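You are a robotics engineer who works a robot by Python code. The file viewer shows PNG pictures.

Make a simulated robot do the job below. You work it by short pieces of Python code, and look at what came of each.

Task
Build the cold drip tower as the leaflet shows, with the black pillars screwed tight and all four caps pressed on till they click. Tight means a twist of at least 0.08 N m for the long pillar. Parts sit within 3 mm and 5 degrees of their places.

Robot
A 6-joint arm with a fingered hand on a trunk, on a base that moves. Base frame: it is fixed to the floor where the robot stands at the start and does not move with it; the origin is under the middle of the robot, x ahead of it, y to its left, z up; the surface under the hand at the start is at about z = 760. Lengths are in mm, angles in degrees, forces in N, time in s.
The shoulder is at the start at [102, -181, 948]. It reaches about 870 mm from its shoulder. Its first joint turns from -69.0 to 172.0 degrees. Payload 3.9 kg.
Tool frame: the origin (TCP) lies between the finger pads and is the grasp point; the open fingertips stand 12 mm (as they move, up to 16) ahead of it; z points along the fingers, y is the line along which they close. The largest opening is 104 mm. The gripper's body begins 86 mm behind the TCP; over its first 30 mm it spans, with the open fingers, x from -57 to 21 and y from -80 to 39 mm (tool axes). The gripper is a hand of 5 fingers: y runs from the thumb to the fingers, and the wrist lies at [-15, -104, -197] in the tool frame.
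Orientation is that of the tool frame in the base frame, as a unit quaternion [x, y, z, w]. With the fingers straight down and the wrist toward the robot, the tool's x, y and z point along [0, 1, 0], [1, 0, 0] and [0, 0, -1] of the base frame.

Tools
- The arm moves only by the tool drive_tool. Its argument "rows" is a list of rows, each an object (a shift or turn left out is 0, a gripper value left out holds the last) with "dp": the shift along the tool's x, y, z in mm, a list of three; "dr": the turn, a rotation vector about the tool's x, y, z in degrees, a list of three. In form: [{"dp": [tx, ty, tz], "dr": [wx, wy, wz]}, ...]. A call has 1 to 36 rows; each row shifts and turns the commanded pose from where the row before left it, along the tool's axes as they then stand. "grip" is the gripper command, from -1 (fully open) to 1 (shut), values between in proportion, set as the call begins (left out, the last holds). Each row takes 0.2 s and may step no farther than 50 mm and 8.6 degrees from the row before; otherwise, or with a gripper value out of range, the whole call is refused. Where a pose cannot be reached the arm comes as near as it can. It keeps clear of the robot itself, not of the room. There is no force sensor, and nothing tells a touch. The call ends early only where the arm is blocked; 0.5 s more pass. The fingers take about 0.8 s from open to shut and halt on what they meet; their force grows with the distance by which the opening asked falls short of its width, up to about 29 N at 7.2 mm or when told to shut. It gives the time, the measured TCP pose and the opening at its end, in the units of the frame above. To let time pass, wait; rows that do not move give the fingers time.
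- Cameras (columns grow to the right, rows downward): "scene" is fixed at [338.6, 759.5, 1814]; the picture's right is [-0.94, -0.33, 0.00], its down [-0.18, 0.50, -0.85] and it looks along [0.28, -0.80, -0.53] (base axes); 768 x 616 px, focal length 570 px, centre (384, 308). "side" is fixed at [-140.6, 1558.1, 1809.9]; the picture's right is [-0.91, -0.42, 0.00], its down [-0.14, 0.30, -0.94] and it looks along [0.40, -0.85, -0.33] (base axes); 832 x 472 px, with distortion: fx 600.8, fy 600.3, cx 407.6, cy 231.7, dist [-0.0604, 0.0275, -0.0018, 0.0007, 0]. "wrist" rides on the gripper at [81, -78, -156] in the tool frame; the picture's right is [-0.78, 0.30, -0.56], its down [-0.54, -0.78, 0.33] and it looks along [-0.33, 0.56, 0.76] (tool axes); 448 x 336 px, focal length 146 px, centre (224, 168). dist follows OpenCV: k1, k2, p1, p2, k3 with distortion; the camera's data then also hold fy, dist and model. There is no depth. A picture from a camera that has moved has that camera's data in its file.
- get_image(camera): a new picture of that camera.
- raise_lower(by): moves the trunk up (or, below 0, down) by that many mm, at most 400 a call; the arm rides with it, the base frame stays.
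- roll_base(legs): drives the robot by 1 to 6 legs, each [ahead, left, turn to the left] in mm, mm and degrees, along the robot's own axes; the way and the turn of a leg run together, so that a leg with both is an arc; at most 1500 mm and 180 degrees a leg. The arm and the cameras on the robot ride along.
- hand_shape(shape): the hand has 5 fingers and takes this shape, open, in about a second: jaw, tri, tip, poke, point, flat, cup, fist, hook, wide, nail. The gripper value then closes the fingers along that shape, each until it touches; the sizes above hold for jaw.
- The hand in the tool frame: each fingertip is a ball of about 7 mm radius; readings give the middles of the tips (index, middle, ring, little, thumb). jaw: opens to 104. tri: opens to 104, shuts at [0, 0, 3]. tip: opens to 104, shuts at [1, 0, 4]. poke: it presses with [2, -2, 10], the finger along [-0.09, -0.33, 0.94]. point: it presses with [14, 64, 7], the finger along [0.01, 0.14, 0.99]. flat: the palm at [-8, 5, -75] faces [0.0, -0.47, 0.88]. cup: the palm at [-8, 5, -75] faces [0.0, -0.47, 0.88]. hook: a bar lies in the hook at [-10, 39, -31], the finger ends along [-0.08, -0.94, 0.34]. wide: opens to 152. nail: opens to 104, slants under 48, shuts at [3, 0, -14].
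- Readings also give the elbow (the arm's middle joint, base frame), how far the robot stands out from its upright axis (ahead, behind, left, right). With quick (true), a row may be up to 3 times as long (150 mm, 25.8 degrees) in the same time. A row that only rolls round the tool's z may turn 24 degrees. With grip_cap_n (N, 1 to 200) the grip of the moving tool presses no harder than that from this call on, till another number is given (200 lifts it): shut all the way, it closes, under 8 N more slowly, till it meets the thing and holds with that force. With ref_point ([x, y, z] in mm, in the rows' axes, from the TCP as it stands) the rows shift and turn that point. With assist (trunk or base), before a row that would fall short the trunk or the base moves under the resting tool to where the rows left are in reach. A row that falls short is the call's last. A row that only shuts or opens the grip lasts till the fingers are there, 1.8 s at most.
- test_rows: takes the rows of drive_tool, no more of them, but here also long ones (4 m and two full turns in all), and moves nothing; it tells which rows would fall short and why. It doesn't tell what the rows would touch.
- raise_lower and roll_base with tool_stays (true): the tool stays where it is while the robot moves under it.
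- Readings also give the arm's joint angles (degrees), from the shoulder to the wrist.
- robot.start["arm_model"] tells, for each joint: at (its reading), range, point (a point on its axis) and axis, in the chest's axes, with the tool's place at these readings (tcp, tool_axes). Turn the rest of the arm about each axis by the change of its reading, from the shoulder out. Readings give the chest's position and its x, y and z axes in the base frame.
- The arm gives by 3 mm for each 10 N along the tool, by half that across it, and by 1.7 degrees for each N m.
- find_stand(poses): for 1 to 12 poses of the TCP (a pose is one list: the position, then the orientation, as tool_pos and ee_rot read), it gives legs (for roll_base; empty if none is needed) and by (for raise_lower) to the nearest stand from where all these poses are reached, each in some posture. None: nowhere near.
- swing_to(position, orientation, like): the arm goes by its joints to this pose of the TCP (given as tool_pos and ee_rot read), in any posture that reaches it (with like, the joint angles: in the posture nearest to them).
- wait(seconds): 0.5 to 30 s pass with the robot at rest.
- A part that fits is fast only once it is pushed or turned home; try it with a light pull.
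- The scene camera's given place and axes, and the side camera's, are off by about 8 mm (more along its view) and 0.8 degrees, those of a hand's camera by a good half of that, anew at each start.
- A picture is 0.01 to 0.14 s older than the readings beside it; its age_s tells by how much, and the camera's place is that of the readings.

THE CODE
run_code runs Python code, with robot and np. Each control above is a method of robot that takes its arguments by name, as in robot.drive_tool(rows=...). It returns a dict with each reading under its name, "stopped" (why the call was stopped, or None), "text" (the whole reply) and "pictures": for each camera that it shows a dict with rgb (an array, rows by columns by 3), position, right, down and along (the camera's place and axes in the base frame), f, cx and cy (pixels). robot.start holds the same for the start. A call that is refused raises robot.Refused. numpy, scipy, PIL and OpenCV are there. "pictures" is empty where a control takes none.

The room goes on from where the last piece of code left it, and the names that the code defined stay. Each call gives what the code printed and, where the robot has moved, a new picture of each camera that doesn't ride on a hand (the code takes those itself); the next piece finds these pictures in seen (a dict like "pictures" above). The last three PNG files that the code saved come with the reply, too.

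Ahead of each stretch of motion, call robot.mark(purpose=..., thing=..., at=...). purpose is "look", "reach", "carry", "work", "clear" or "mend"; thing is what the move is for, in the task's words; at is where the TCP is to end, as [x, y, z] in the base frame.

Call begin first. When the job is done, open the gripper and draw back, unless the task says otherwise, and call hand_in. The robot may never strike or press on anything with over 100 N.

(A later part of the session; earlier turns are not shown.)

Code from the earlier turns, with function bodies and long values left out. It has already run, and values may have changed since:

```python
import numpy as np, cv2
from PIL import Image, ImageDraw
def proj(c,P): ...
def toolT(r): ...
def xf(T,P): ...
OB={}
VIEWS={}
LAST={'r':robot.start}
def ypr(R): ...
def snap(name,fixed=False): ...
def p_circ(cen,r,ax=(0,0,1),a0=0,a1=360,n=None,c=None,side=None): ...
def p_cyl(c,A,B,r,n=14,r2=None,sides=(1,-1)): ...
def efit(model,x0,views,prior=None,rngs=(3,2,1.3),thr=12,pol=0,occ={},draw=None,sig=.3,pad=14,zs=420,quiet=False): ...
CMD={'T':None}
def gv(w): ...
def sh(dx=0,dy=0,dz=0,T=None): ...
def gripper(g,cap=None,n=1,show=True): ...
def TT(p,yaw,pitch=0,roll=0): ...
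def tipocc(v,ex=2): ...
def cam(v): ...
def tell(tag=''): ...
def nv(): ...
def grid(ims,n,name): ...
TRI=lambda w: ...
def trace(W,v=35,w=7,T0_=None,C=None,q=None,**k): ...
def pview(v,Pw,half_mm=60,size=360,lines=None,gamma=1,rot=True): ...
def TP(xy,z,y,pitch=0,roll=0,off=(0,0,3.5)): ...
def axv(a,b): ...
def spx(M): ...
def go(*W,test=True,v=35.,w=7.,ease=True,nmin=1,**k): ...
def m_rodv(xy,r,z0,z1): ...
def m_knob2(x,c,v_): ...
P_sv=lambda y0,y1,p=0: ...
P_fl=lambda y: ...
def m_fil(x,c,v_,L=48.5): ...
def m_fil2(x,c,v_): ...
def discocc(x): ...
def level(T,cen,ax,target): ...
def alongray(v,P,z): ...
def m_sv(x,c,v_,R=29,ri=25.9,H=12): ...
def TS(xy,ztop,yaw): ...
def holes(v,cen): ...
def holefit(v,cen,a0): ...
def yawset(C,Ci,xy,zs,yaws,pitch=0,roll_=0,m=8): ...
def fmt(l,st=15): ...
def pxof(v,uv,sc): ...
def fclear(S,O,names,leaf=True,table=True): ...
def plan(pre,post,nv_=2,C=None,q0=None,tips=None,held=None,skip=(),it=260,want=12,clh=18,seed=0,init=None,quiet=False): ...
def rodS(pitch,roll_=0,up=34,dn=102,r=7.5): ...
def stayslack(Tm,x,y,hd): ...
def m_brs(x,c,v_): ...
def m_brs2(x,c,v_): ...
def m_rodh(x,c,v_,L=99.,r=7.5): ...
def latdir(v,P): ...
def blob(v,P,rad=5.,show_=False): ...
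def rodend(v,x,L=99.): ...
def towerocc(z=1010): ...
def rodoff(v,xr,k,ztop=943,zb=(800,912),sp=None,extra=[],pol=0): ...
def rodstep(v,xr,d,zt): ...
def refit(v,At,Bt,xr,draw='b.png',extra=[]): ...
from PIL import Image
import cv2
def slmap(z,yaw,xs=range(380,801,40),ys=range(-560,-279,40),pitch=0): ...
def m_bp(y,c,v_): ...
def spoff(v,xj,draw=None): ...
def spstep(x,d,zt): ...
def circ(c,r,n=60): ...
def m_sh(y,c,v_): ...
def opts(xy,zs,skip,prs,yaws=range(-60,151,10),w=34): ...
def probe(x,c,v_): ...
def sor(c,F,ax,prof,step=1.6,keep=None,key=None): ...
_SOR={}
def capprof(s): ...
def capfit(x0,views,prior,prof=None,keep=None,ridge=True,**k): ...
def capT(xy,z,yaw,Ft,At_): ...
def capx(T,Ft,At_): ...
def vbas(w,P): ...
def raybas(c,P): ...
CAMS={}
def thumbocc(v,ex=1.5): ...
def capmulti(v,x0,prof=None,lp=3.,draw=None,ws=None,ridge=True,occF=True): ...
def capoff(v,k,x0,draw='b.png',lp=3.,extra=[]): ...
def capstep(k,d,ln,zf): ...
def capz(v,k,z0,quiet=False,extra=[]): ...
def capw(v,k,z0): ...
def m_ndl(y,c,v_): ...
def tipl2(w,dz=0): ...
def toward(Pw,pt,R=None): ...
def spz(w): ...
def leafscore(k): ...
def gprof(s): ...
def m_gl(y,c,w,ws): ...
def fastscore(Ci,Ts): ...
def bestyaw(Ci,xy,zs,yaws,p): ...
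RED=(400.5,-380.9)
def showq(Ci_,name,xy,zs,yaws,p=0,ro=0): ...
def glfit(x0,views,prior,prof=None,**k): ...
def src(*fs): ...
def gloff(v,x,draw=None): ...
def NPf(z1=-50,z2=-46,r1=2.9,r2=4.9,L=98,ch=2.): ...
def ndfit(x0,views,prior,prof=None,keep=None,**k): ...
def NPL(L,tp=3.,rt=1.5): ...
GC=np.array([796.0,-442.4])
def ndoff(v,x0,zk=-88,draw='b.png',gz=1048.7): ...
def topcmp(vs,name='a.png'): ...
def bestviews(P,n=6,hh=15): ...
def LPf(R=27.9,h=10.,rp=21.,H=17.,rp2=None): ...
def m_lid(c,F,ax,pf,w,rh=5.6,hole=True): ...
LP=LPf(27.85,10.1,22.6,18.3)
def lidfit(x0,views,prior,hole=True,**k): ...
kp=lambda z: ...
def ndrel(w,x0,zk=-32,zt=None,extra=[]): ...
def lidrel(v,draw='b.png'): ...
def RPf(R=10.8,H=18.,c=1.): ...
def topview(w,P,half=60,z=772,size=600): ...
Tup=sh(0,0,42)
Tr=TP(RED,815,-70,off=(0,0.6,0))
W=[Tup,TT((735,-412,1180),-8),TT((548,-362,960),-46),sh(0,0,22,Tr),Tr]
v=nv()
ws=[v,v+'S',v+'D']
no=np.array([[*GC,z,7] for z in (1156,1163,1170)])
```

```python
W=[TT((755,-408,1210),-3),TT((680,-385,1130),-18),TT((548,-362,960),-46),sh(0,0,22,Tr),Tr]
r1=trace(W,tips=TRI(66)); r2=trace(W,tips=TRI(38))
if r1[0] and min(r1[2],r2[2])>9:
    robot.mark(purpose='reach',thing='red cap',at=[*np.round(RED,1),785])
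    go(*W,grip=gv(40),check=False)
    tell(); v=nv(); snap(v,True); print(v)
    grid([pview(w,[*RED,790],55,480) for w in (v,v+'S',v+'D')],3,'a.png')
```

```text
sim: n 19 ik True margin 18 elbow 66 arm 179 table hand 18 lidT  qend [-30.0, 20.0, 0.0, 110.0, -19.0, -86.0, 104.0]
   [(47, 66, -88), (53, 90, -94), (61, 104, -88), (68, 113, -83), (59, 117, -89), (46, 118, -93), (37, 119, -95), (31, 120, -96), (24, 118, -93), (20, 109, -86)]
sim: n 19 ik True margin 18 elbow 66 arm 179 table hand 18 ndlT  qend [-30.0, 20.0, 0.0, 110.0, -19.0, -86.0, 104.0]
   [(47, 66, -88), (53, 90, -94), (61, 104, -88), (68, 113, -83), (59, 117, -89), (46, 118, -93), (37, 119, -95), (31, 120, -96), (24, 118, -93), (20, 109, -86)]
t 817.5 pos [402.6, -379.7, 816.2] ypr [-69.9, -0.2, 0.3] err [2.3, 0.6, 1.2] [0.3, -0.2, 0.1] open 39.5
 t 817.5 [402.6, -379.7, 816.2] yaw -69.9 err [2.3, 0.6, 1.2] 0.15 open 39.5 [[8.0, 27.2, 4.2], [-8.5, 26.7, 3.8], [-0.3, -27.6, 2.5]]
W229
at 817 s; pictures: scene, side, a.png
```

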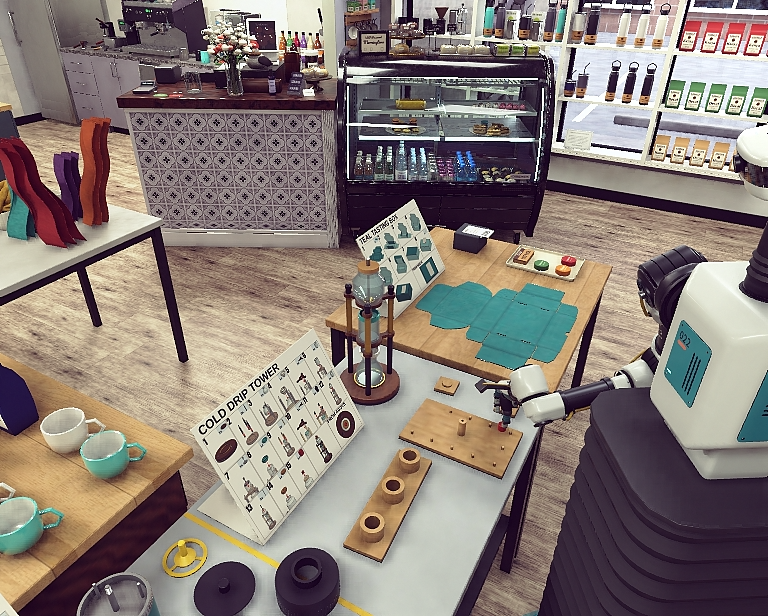

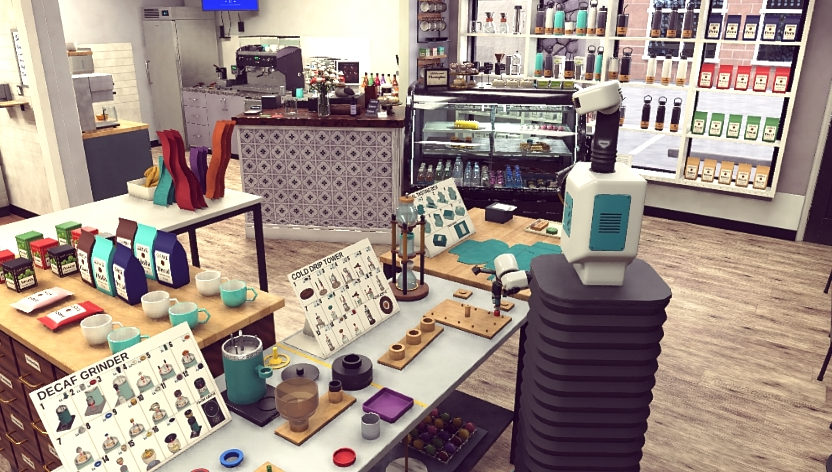

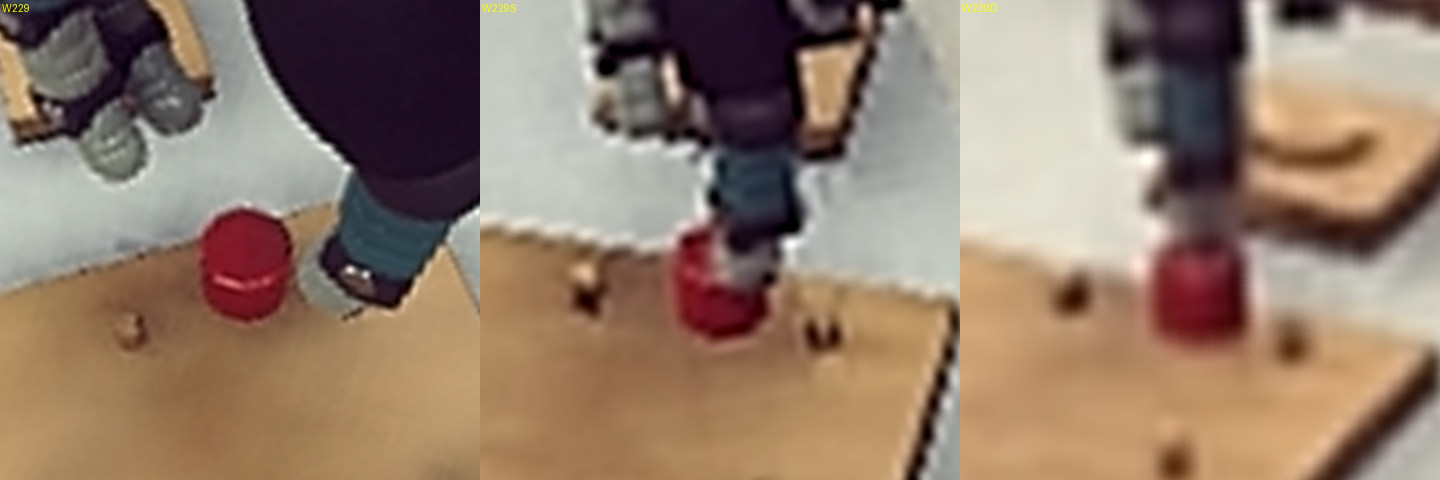

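```python
RP=RPf(10.75,18.,1.)
x=capfit([*RED,768.9,0,0],[v],[3,3,.3,.2,.2],prof=RP,occ={v:tipocc(v)})
print(xf(np.linalg.inv(toolT(LAST['r'])),x[:3]))
Tg=toward([x[0],x[1],768.9],[0.1,0.5,17.0]); print(Tg[:3,3],Tg[:3,3]-CMD['T'][:3,3])
go(sh(0,0,16,Tg),Tg,grip=gv(33),v=12,check=False)
tell(); v=nv(); snap(v,True); print(v)
x=capfit(x,[v],[3,3,.3,.2,.2],prof=RP,occ={v:tipocc(v)},draw='b.png')
print(xf(np.linalg.inv(toolT(LAST['r'])),x[:3]))
grid([pview(w,[*RED,780],40,480,lines=tipl2(w,-1.8)) for w in (v,v+'S',v+'D')],3,'a.png')
```

```text
[399.07, -380.61, 768.93, -0.01, 0.08] sd [0.2, 0.27, 0.43, 0.3, 0.32] {'W229': (66, 0.09)}
[-3.8 -0.2 47.3]
[ 396.4 -380.9  784.7] [ -3.9  -0.6 -30.3]
t 818.7 pos [398.1, -381.6, 785.3] ypr [-69.9, -0.2, 0.3] err [1.7, -0.7, 0.6] [0.3, -0.2, 0.1] open 33.2
 t 818.7 [398.1, -381.6, 785.3] yaw -69.9 err [1.7, -0.7, 0.6] 0.15 open 33.2 [[7.9, 23.3, 4.2], [-8.8, 23.8, 4.1], [-0.9, -24.2, 3.1]]
W230
[399.32, -381.06, 769.01, 0.06, 0.11] sd [0.23, 0.33, 0.45, 0.32, 0.3] {'W230': (74, 0.18)}
[ 1.3 -0.  16.3]
at 819 s; pictures: scene, side, b.png, a.png
```

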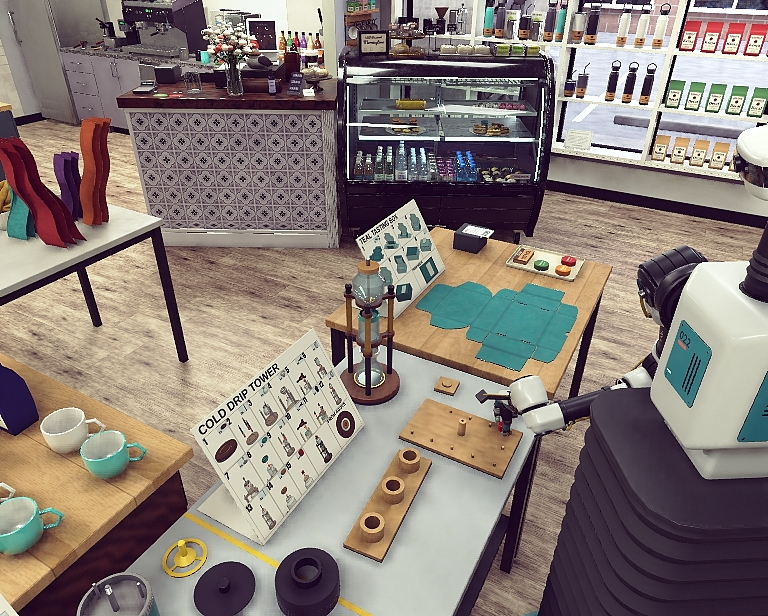

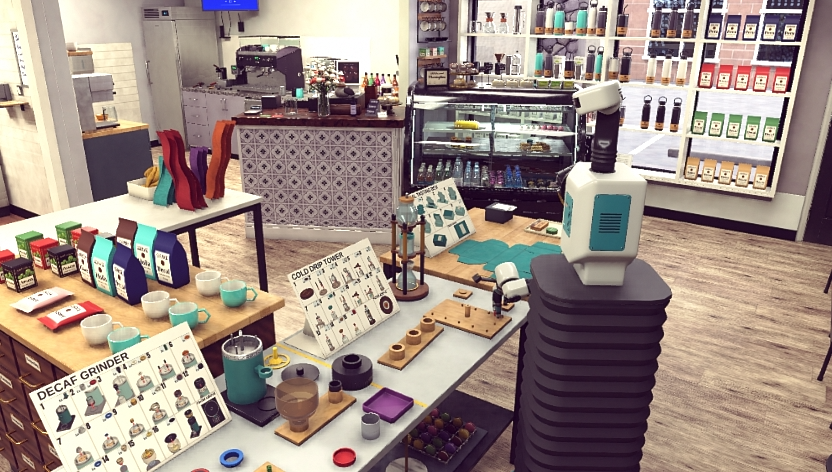

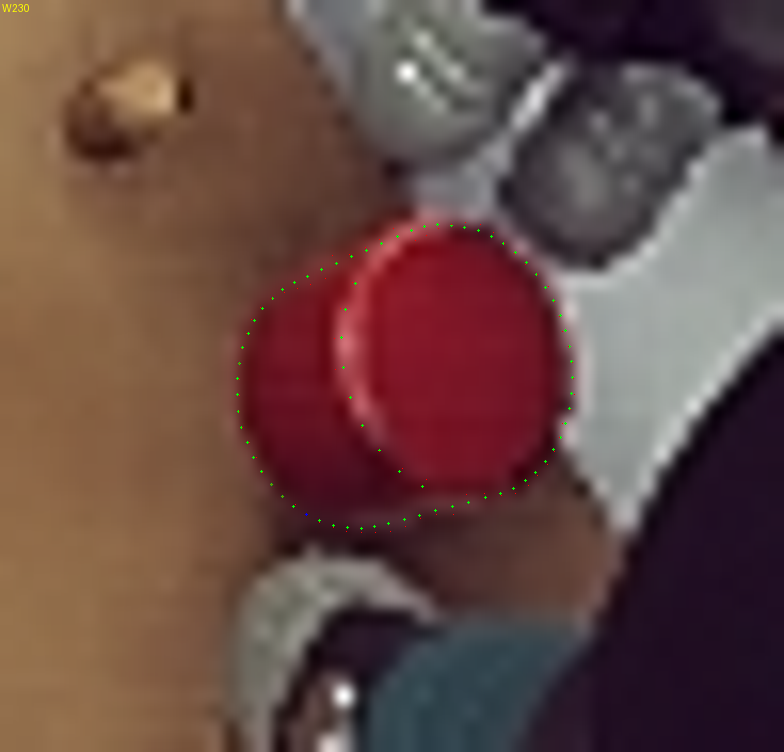

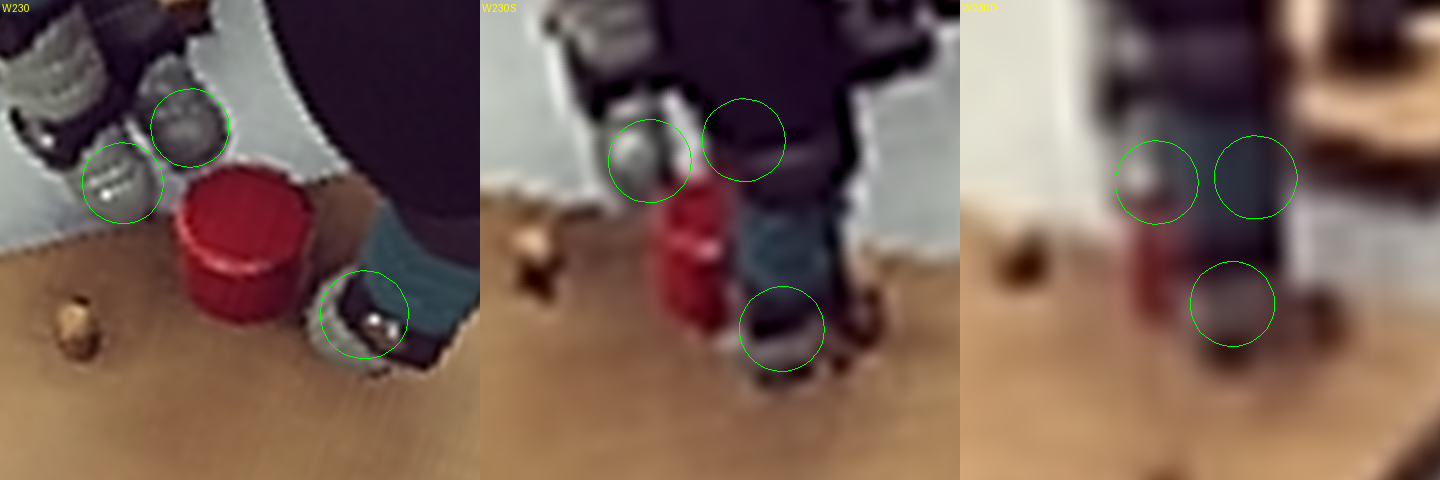

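```python
Tg=toward(x[:3],[0.2,0.5,16.5])
go(Tg,grip=1,cap=12,nmin=2,check=False)
gripper(1,12)
tell(); v=nv(); snap(v,True); print(v)
x=capfit(x,[v],[3,3,.3,3,3],prof=RP,occ={v:tipocc(v)},draw='b.png')
T=toolT(LAST['r']); Ti=np.linalg.inv(T); Ft=xf(Ti,x[:3]); At_=Ti[:3,:3]@axv(x[3],x[4]); print(Ft,At_.round(3).tolist())
grid([pview(w,[*RED,780],40,480,lines=tipl2(w,-1.8)) for w in (v,v+'S',v+'D')],3,'a.png')
```

```text
t 820.3 pos [397.4, -379.6, 786.7] ypr [-69.9, -0.2, 0.3] err [0.2, 0.4, 1.8] [0.3, -0.2, 0.1] open 13.7
t 820.7 pos [397.4, -379.6, 786.7] ypr [-69.9, -0.2, 0.3] err [0.2, 0.4, 1.8] [0.3, -0.2, 0.1] open 13.7
 t 820.7 [397.4, -379.6, 786.7] yaw -69.9 err [0.2, 0.4, 1.8] 0.15 open 13.7 [[8.4, 15.0, 4.0], [-9.7, 15.1, 2.3], [-0.2, -13.5, 3.7]]
W231
[399.85, -381.51, 772.11, 0.59, -2.53] sd [0.61, 1.12, 1.64, 2.01, 1.81] {'W231': (51, 0.13)}
[ 1.6  2.7 14.6] [-0.001, 0.042, -0.999]
at 821 s; pictures: scene, side, b.png, a.png
```

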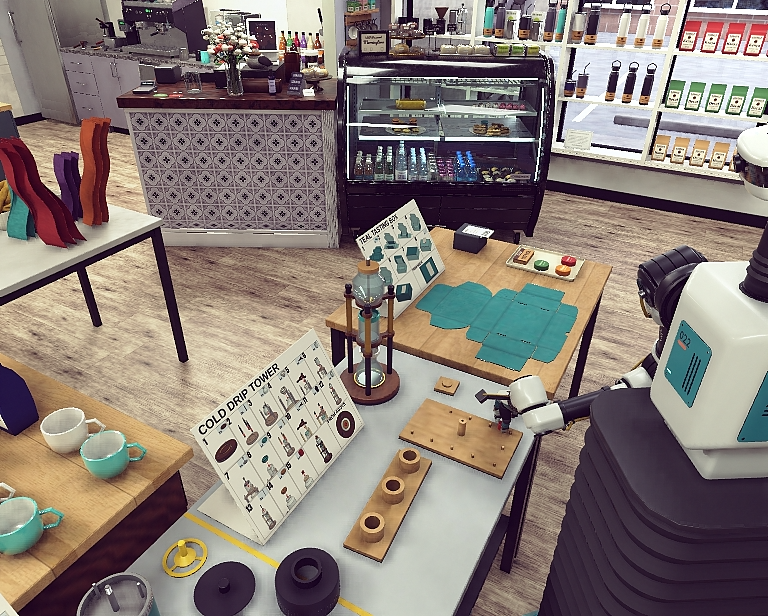

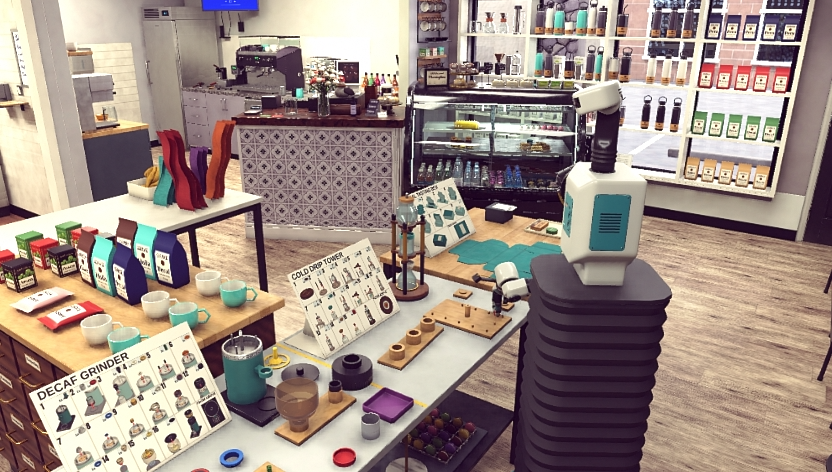

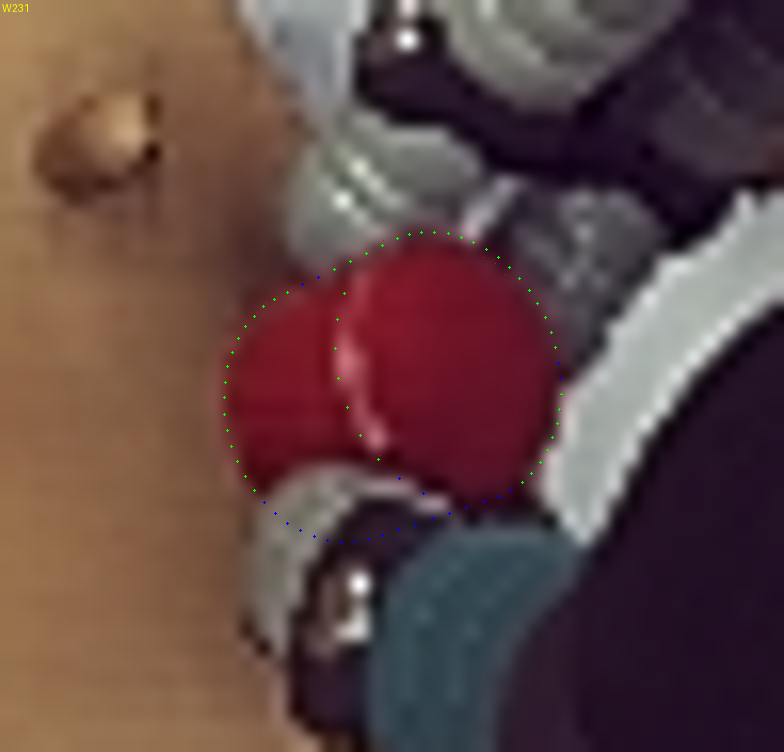

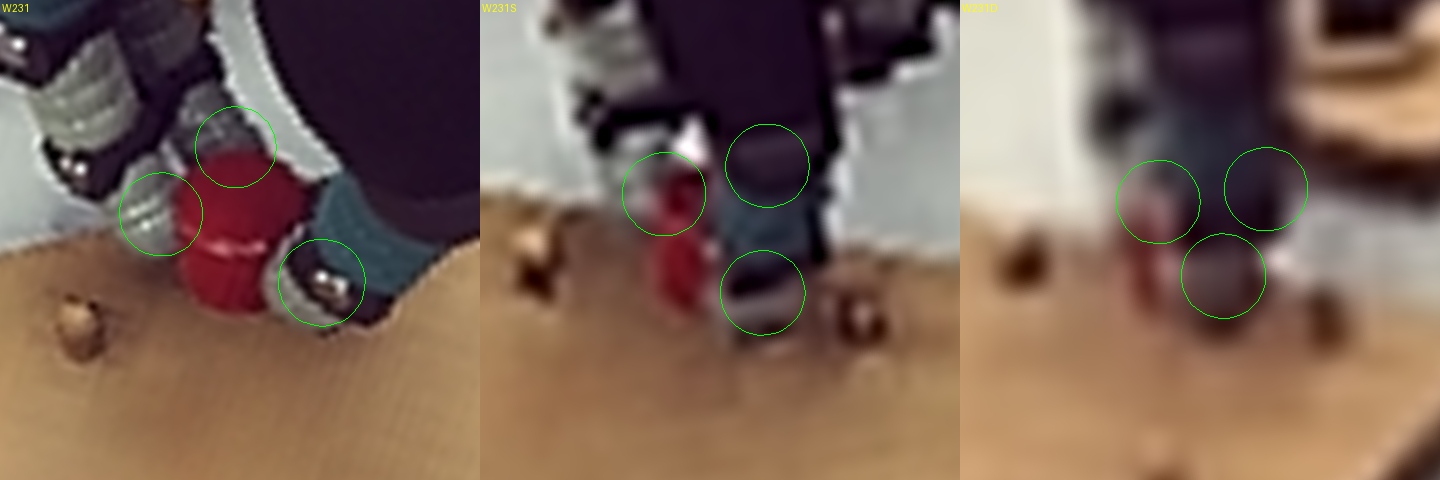

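```python
OB.pop('red'); NT=np.array([795.4,-441.9])
held=np.array([[*(Ft+At_*9),14.]])
Th=capT(NT,1172.5+14,0,Ft,np.array([0,0,-1.])); print(Th[:3,3])
W=[sh(0,0,10),sh(0,0,30),TT((548,-362,960),-46),TT((680,-385,1140),-18),TT((760,-415,1218),-3),Th]
print(trace(W,held=held,skip=('peg1','peg2')))
```

```text
[ 792.7 -443.5 1201.1]
sim: n 20 ik True margin 20 elbow 58 arm 166 table hand 19 ndlT held 9 ndlT qend [60.0, 46.0, 0.0, 58.0, 28.0, -86.0, -4.0]
   [(18, 106, -83), (25, 116, -92), (31, 118, -94), (37, 117, -94), (47, 117, -93), (59, 117, -89), (66, 113, -86), (59, 102, -90), (51, 87, -94), (46, 62, -88)]
(np.True_, np.float64(165.766401718559), np.float64(18.80502531187516), array([ 59.6,  45.5,   0. ,  57.8,  28.1, -85.9,  -3.7]))
at 821 s; pictures: none, as the robot has not moved
```

```python
robot.mark(purpose='carry',thing='red cap',at=[793,-443,1173])
go(*W,check=False)
tell(); v=nv(); snap(v,True); print(v)
T=toolT(LAST['r']); x0=capx(T,Ft,At_); print(x0)
ws=[v,v+'S',v+'D']
grid([pview(w,[*NT,1180],42,500) for w in ws],3,'a.png')
ln,F=capmulti(v,x0,prof=RP,draw='b.png',lp=5.); print(ln,F)
```

```text
t 825.3 pos [796.8, -443.1, 1202.1] ypr [0.0, 0.2, 0.0] err [4.1, 0.4, 1.0] [0.0, -0.2, -0.0] open 13.4
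 t 825.3 [796.8, -443.1, 1202.1] yaw 0.0 err [4.1, 0.4, 1.0] -0.00 open 13.4 [[9.3, 15.4, 3.1], [-9.2, 13.9, 4.1], [-0.2, -13.5, 3.7]]
W232
[ 799.5 -441.5 1187.5    2.2   -0. ]
[3.18, -2.11, 2.46, 1.29, 0.63, -0.25, 2.77, -0.43] sd [1.97, 1.14, 0.29, 0.29, 0.46, 0.25, 1.61, 0.44] {'W232': (42, 0.15), 'W232S': (44, 0.11), 'W232D': (41, 0.15)}
[ 3.2 -2.1] {'W232': array([ 798.6, -444. , 1188.2]), 'W232S': array([ 798.9, -441.6, 1187.3]), 'W232D': array([ 797. , -442.6, 1187.1])}
at 825 s; pictures: scene, side, a.png, b.png
```

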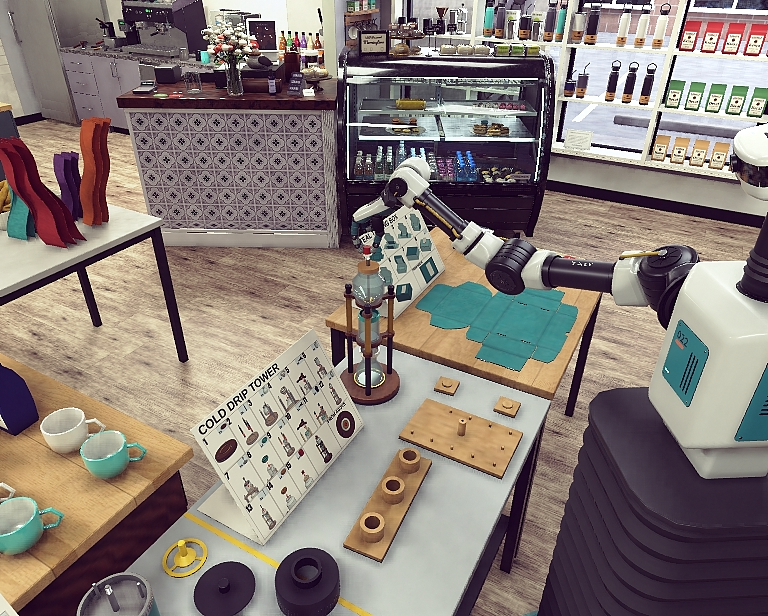

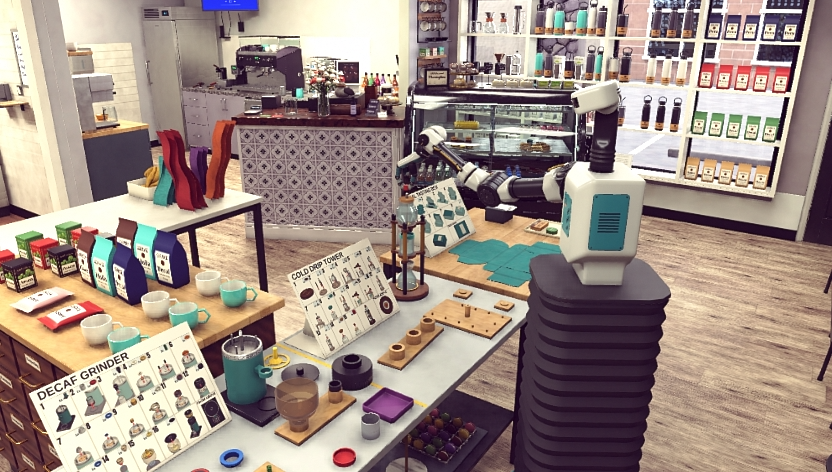

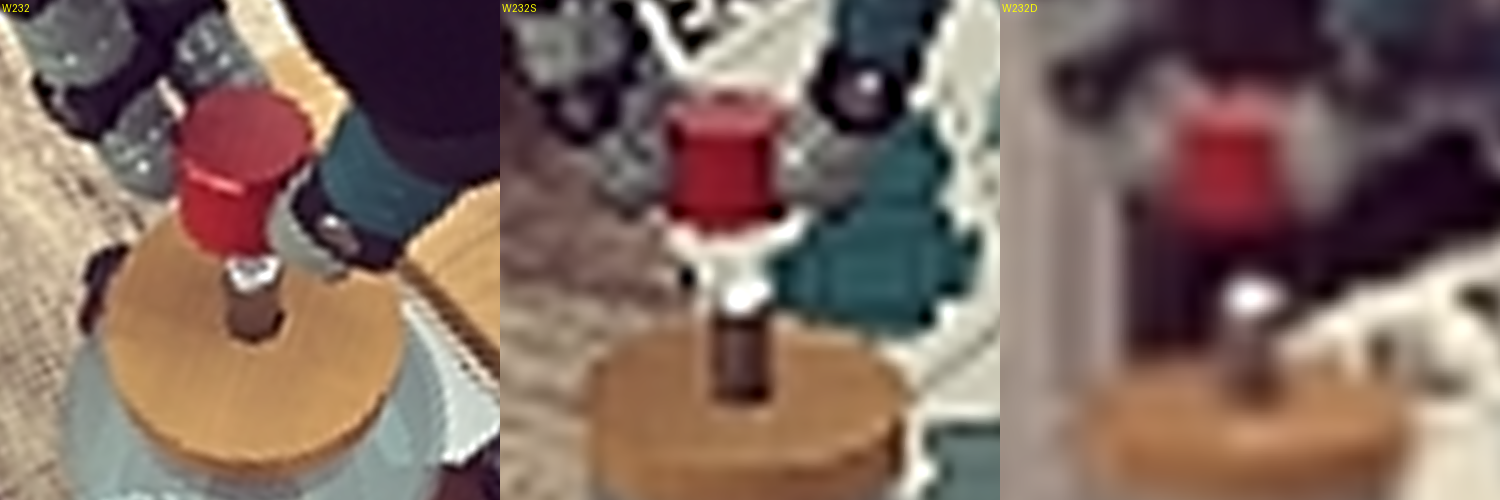

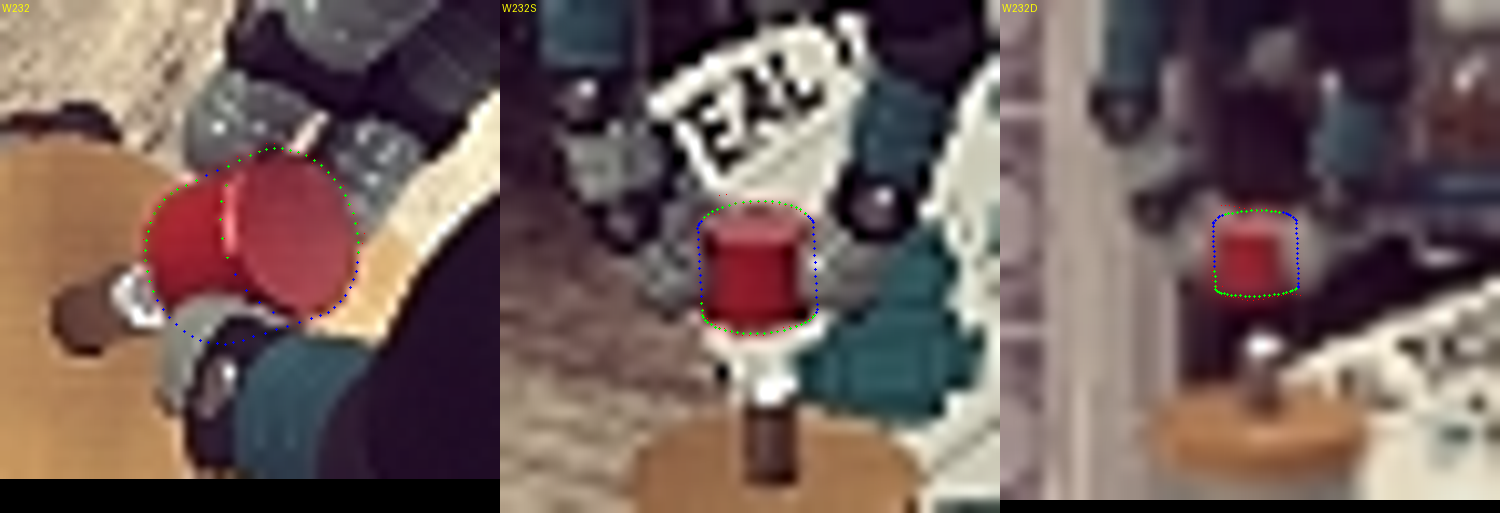

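```python
xa=capfit([399.3,-381.06,769,0,0],['W230'],[3,3,.3,6,6],prof=RP,occ={'W230':tipocc('W230')})
xb=capfit([399.1,-380.6,769,0,0],['W229'],[3,3,.3,6,6],prof=RP,occ={'W229':tipocc('W229')})
for w,xx in (('W230',xa),('W229',xb)):
    Ti=np.linalg.inv(VIEWS[w][1]['T']); a=Ti[:3,:3]@axv(xx[3],xx[4]); print(w,'lean in tool',np.degrees(a[:2]).round(1))
no=np.array([[*NT,1170,6.5]])
for ex in (2,0.5):
  for z0 in (1186.2,):
    xc=capfit([*F[v][:2],z0,1,-1],[v],[3,3,.3,6,6],prof=RP,occ={v:np.vstack([tipocc(v,ex),no])},draw='b.png')
    Ti=np.linalg.inv(VIEWS[v][1]['T']); a=Ti[:3,:3]@axv(xc[3],xc[4]); print('lean in tool',np.degrees(a[:2]).round(1),xf(Ti,xc[:3]))
def redoff(v,x0,lp=2.,draw='c.png',zn=19.):
    ws=[v,v+'S',v+'D']; ln,F=capmulti(v,x0,prof=RP,lp=lp); rows=[];rhs=[]
    co=np.array([[*(np.array(x0[:3])+[0,0,z]),13.] for z in (3,9,15)]); no=np.array([[*NT,z,7] for z in (1156,1163,1170)])
    for w,wt in zip(ws,(1/.25,1/.4,1/.9)):
        L0=np.array([*NT,1153.6]); _SOR.clear()
        def m(y,c,w_):
            CAMS[w_]=c; u,t=raybas(c,L0); return m_lid(c,L0+u*y[0]+t*y[1],np.array([0,0,1.]),LP[2:],w_,hole=False)
        y=efit(m,[0,0],[w],prior=[3,3],thr=6,occ={w:np.vstack([tipocc(v),co,no])},quiet=True,draw=draw if w==v else None); u,t=raybas(CAMS[w],L0); g=L0+u*y[0]+t*y[1]
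        _SOR.clear()
        def m(y,c,w_): return [p_cyl(c,g+u*y[0]+[0,0,1.5],g+u*y[0]+[0,0,min(zn-3,x0[2]-1153.6-2)],4.9,8)]
        try: yn=efit(m,[0],[w],prior=[1],thr=6,occ={w:np.vstack([tipocc(v),co-[0,0,0,1.5]])},quiet=True,rngs=(1.5,1.2))[0]
        except Exception as e: yn=0
        o=F[w]-g; u,t=raybas(CAMS[w],F[w]); print('  ',w,'lid',g.round(1),'cap-lid',o.round(1),'lat %.2f needle lat %.2f up %.2f'%(o@u,yn,o@t)); rows+=[u*wt,t*wt*.8]; rhs+=[o@u*wt,o@t*wt*.8]
    A=np.array(rows); b=np.array(rhs); d=np.linalg.lstsq(A,b,rcond=None)[0]; print('  cap foot from lid top centre',d.round(2),'res',(b-A@d).round(1),'sd',np.sqrt(np.diag(np.linalg.inv(A.T@A))).round(2),'lean',ln.round(1)); return d,ln
d,ln=redoff(v,xc)
```

```text
[398.87, -381.03, 769.08, 2.41, 0.18] sd [0.41, 0.44, 0.44, 1.76, 1.56] {'W230': (71, 0.18)}
[399.16, -380.74, 769.07, -0.36, 1.44] sd [0.31, 0.33, 0.45, 1.45, 1.23] {'W229': (66, 0.08)}
W230 lean in tool [2.6 0.5]
W229 lean in tool [ 0.4 -1.7]
[799.26, -444.77, 1186.25, 5.43, -2.65] sd [0.49, 0.32, 0.45, 2.33, 1.19] {'W232': (43, 0.13)}
lean in tool [-2.6  5.6] [-1.7  2.4 15.9]
[799.26, -444.78, 1186.32, 5.56, -2.78] sd [0.49, 0.33, 0.48, 2.45, 1.22] {'W232': (49, 0.18)}
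lean in tool [-2.8  5.7] [-1.7  2.4 15.8]
[3.74, -2.18, -0.14, 0.18, -0.67, -0.52, 0.51, 0.04] sd [1.8, 1.03, 0.28, 0.26, 0.45, 0.23, 1.61, 0.44] {'W232': (43, 0.12), 'W232S': (46, 0.1), 'W232D': (41, 0.17)}
   W232 lid [ 795.4 -442.7 1153.9] cap-lid [ 4.1 -2.1 32.5] lat -1.42 needle lat 0.37 up 21.41
   W232S lid [ 796.  -441.5 1153.2] cap-lid [ 3.8 -2.9 32.6] lat -2.48 needle lat -0.76 up 31.05
   W232D lid [ 795.6 -441.7 1153.2] cap-lid [ 3.2 -3.3 33.2] lat -1.48 needle lat 0.56 up 33.13
  cap foot from lid top centre [ 3.5 -1.7 33.5] res [-0.5  0.4  0.4 -0.5  1.1  0.1] sd [0.4 0.5 0.7] lean [ 3.7 -2.2]
at 825 s; pictures: b.png, c.png
```

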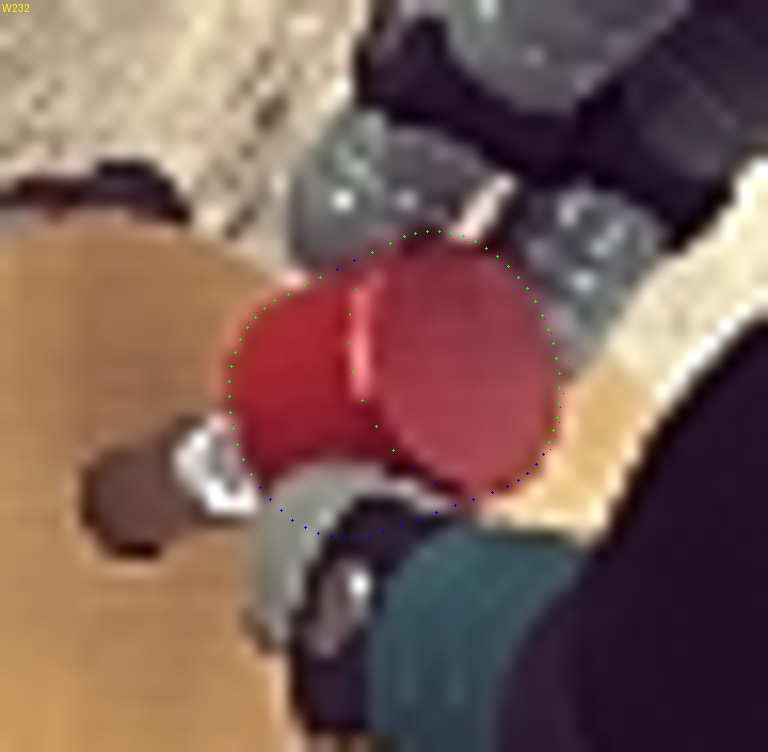

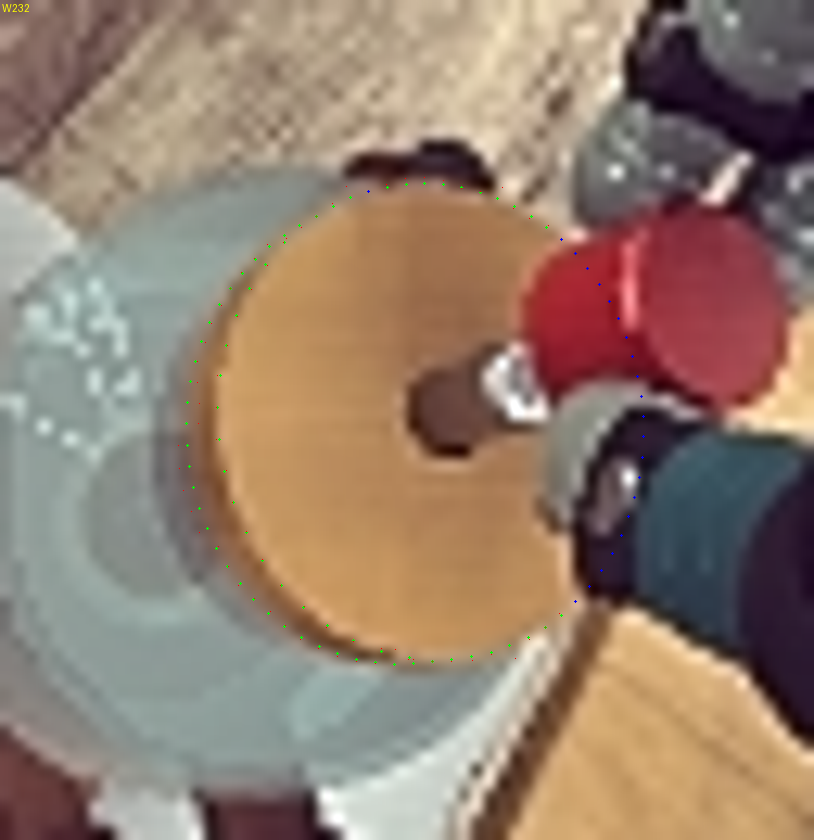

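```python
T=toolT(LAST['r']); Ti=np.linalg.inv(T); Fc=np.array([799.1,-444.5,1186.8]); ax=axv(3.0,-1.6); Ft=xf(Ti,Fc); At_=Ti[:3,:3]@ax
Tn=level(T,Fc,ax,Fc+[-3.7,1.8,-11.2]); Tc=Tn@Ti@CMD['T']; print(Tc[:3,3]-CMD['T'][:3,3],ypr(Tc[:3,:3]))
go(sh(0,0,5,Tc),Tc,v=5,w=2.5,check=False)
tell(); v=nv(); snap(v,True); print(v)
T=toolT(LAST['r']); x0=capx(T,Ft,At_); print(x0)
d,ln=redoff(v,x0,draw=None)
grid([pview(w,[*NT,1172],35,500) for w in (v,v+'S',v+'D')],3,'a.png')
```

```text
[ -4.4   2.2 -11.6] [ 0.   3.  -1.6]
t 827.2 pos [788.5, -440.4, 1189.6] ypr [0.0, 3.1, -1.6] err [0.2, 0.9, 0.1] [-0.0, -0.1, 0.0] open 13.6
 t 827.2 [788.5, -440.4, 1189.6] yaw 0.0 err [0.2, 0.9, 0.1] 0.00 open 13.6 [[9.3, 15.4, 3.1], [-8.4, 13.6, 3.2], [-0.2, -13.5, 3.7]]
W233
[ 791.6 -442.2 1174.5    0.1    0. ]
[-0.06, -0.57, -0.75, 0.1, -0.83, -0.25, 0.92, 0.56] sd [2.05, 1.38, 0.44, 0.3, 0.55, 0.29, 1.1, 0.46] {'W233': (44, 0.16), 'W233S': (40, 0.15), 'W233D': (42, 0.4)}
   W233 lid [ 795.4 -441.3 1153.3] cap-lid [-3.2 -0.4 21.2] lat 2.55 needle lat -0.19 up 10.95
   W233S lid [ 796.  -441.4 1153.2] cap-lid [-3.7 -0.4 21.1] lat 3.57 needle lat -0.84 up 18.43
   W233D lid [ 796.2 -441.3 1153. ] cap-lid [-5.4 -1.4 22.1] lat 5.46 needle lat 1.20 up 20.92
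  cap foot from lid top centre [-3.7 -0.1 21.7] res [-0.6  0.6  0.1 -0.8  2.3  0.4] sd [0.4 0.5 0.7] lean [-0.1 -0.6]
at 827 s; pictures: scene, side, a.png
```

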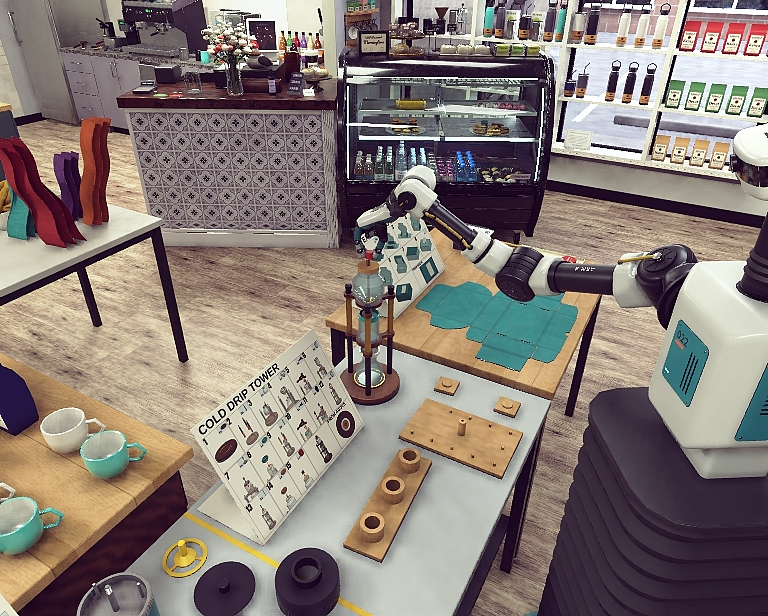

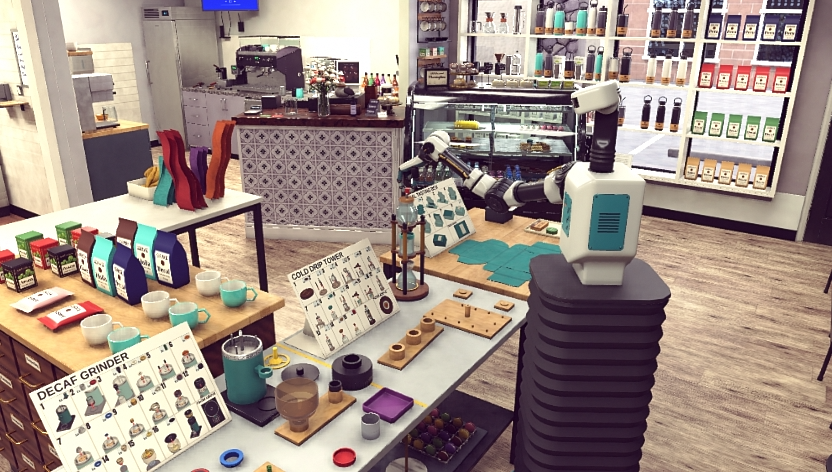

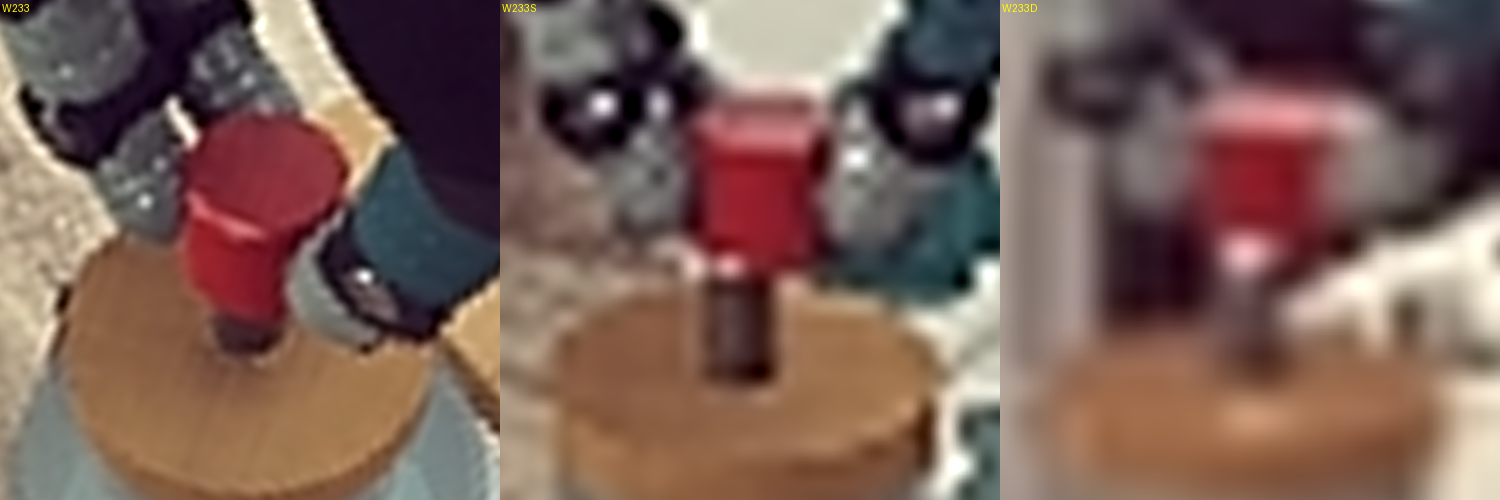

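```python
go(sh(3.0,0.0,-0.8),v=2,check=False)
tell(); v=nv(); snap(v,True); print(v)
T=toolT(LAST['r']); x0=capx(T,Ft,At_); print(x0)
d,ln=redoff(v,x0,draw=None)
grid([pview(w,[*NT,1172],35,500) for w in (v,v+'S',v+'D')],3,'a.png')
```

```text
t 828.1 pos [792.5, -443.0, 1190.1] ypr [0.1, 3.1, -1.6] err [1.2, -1.7, 1.4] [-0.0, -0.1, 0.1] open 13.6
 t 828.1 [792.5, -443.0, 1190.1] yaw 0.1 err [1.2, -1.7, 1.4] 0.08 open 13.6 [[9.3, 15.4, 3.1], [-8.4, 13.6, 3.2], [-0.2, -13.5, 3.7]]
W234
[ 795.6 -444.8 1175.     0.1    0. ]
[-2.43, 0.05, -0.87, -0.77, -1.56, -2.21, 3.01, -3.61] sd [2.88, 1.56, 0.51, 0.39, 0.5, 0.3, 0.81, 0.56] {'W234': (45, 0.22), 'W234S': (45, 0.15), 'W234D': (46, 0.28)}
   W234 lid [ 795.1 -442.9 1153.9] cap-lid [ 0.6 -0.8 20.6] lat 0.15 needle lat 0.27 up 13.04
   W234S lid [ 796.  -441.4 1153.1] cap-lid [ 0.7 -1.9 19.9] lat 0.06 needle lat -0.80 up 18.68
   W234D lid [ 795.8 -441.6 1153.1] cap-lid [-3.4 -3.6 18.4] lat 4.62 needle lat 0.62 up 18.16
  cap foot from lid top centre [ 0.2 -0.8 20.6] res [-1.2  0.9 -0.1 -0.2  4.9 -1.6] sd [0.4 0.5 0.7] lean [-2.4  0.1]
at 828 s; pictures: scene, side, a.png
```

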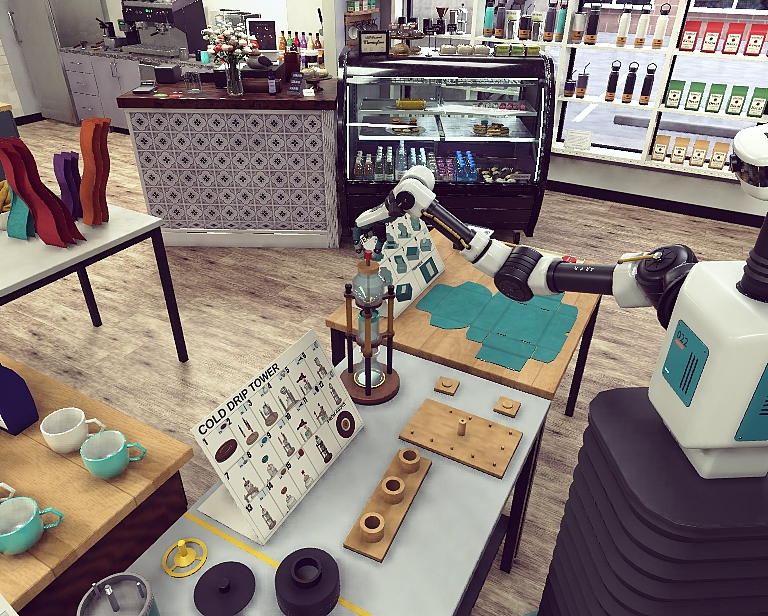

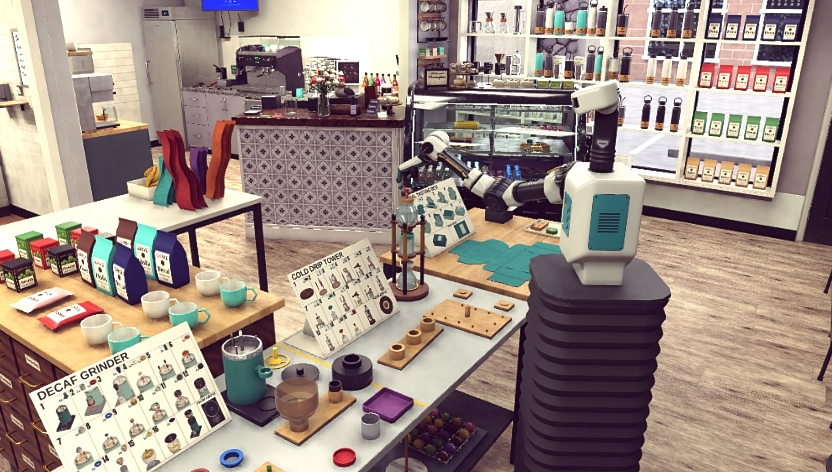

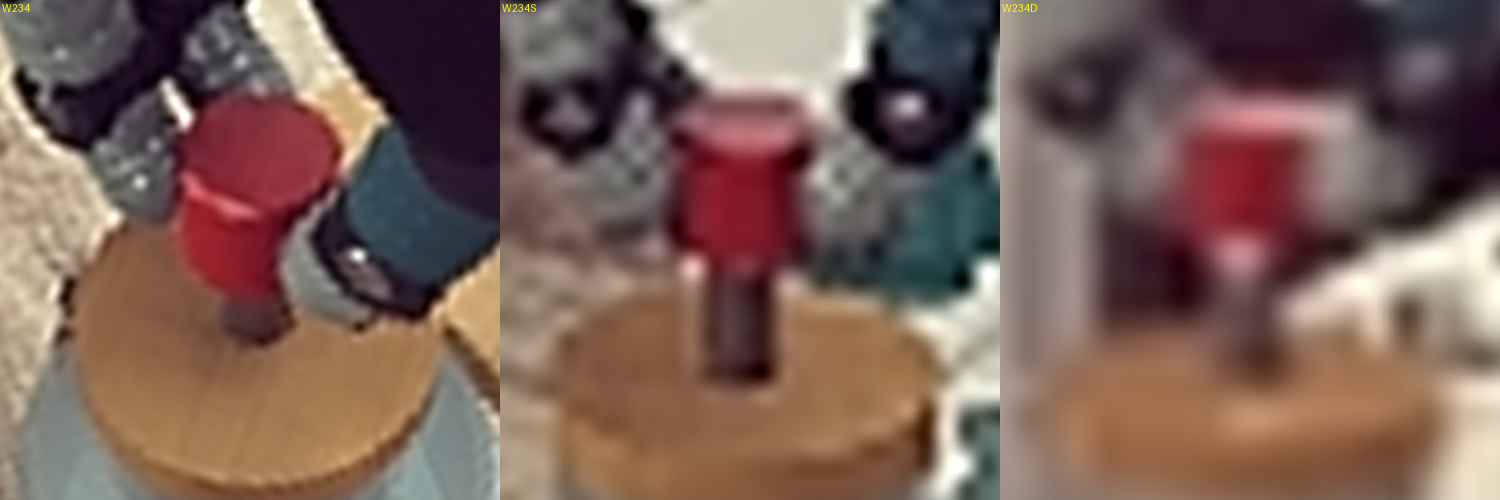

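```python
go(sh(-0.2,0.5,-1.5),sh(-0.2,0.5,-8.5),v=3,check=False)
tell(); v=nv(); snap(v,True); print(v)
T=toolT(LAST['r']); x0=capx(T,Ft,At_); print(x0)
d,ln=redoff(v,x0,draw=None)
grid([pview(w,[*NT,1168],35,500) for w in (v,v+'S',v+'D')],3,'a.png')
```

```text
t 829.4 pos [792.6, -441.8, 1181.6] ypr [0.0, 3.1, -1.6] err [1.5, -1.0, 1.4] [-0.0, -0.1, 0.0] open 14.1
 t 829.4 [792.6, -441.8, 1181.6] yaw 0.0 err [1.5, -1.0, 1.4] 0.00 open 14.1 [[7.7, 13.7, 4.6], [-8.4, 13.6, 3.2], [-1.3, -12.8, 3.5]]
W235
[ 795.7 -443.6 1166.5    0.1    0. ]
[-1.28, -2.33, -0.12, -1.98, -1.35, -1.53, -1.48, 0.07] sd [2.16, 1.53, 0.52, 0.32, 0.57, 0.29, 1.39, 0.5] {'W235': (44, 0.14), 'W235S': (43, 0.1), 'W235D': (43, 0.24)}
   W235 lid [ 794.1 -442.3 1153.2] cap-lid [ 0.5 -0.1 12.1] lat -0.28 needle lat 0.00 up 7.53
   W235S lid [ 795.8 -441.2 1152.7] cap-lid [ 0.8 -1.3 12.4] lat -0.33 needle lat -0.52 up 11.75
   W235D lid [ 795.9 -441.5 1153.1] cap-lid [ 1.1 -1.5 13.4] lat -0.38 needle lat 1.26 up 13.40
  cap foot from lid top centre [-0.   0.5 13.4] res [ 0.3 -0.3 -0.4  0.  -0.2  0.6] sd [0.4 0.5 0.7] lean [-1.3 -2.3]
at 829 s; pictures: scene, side, a.png
```

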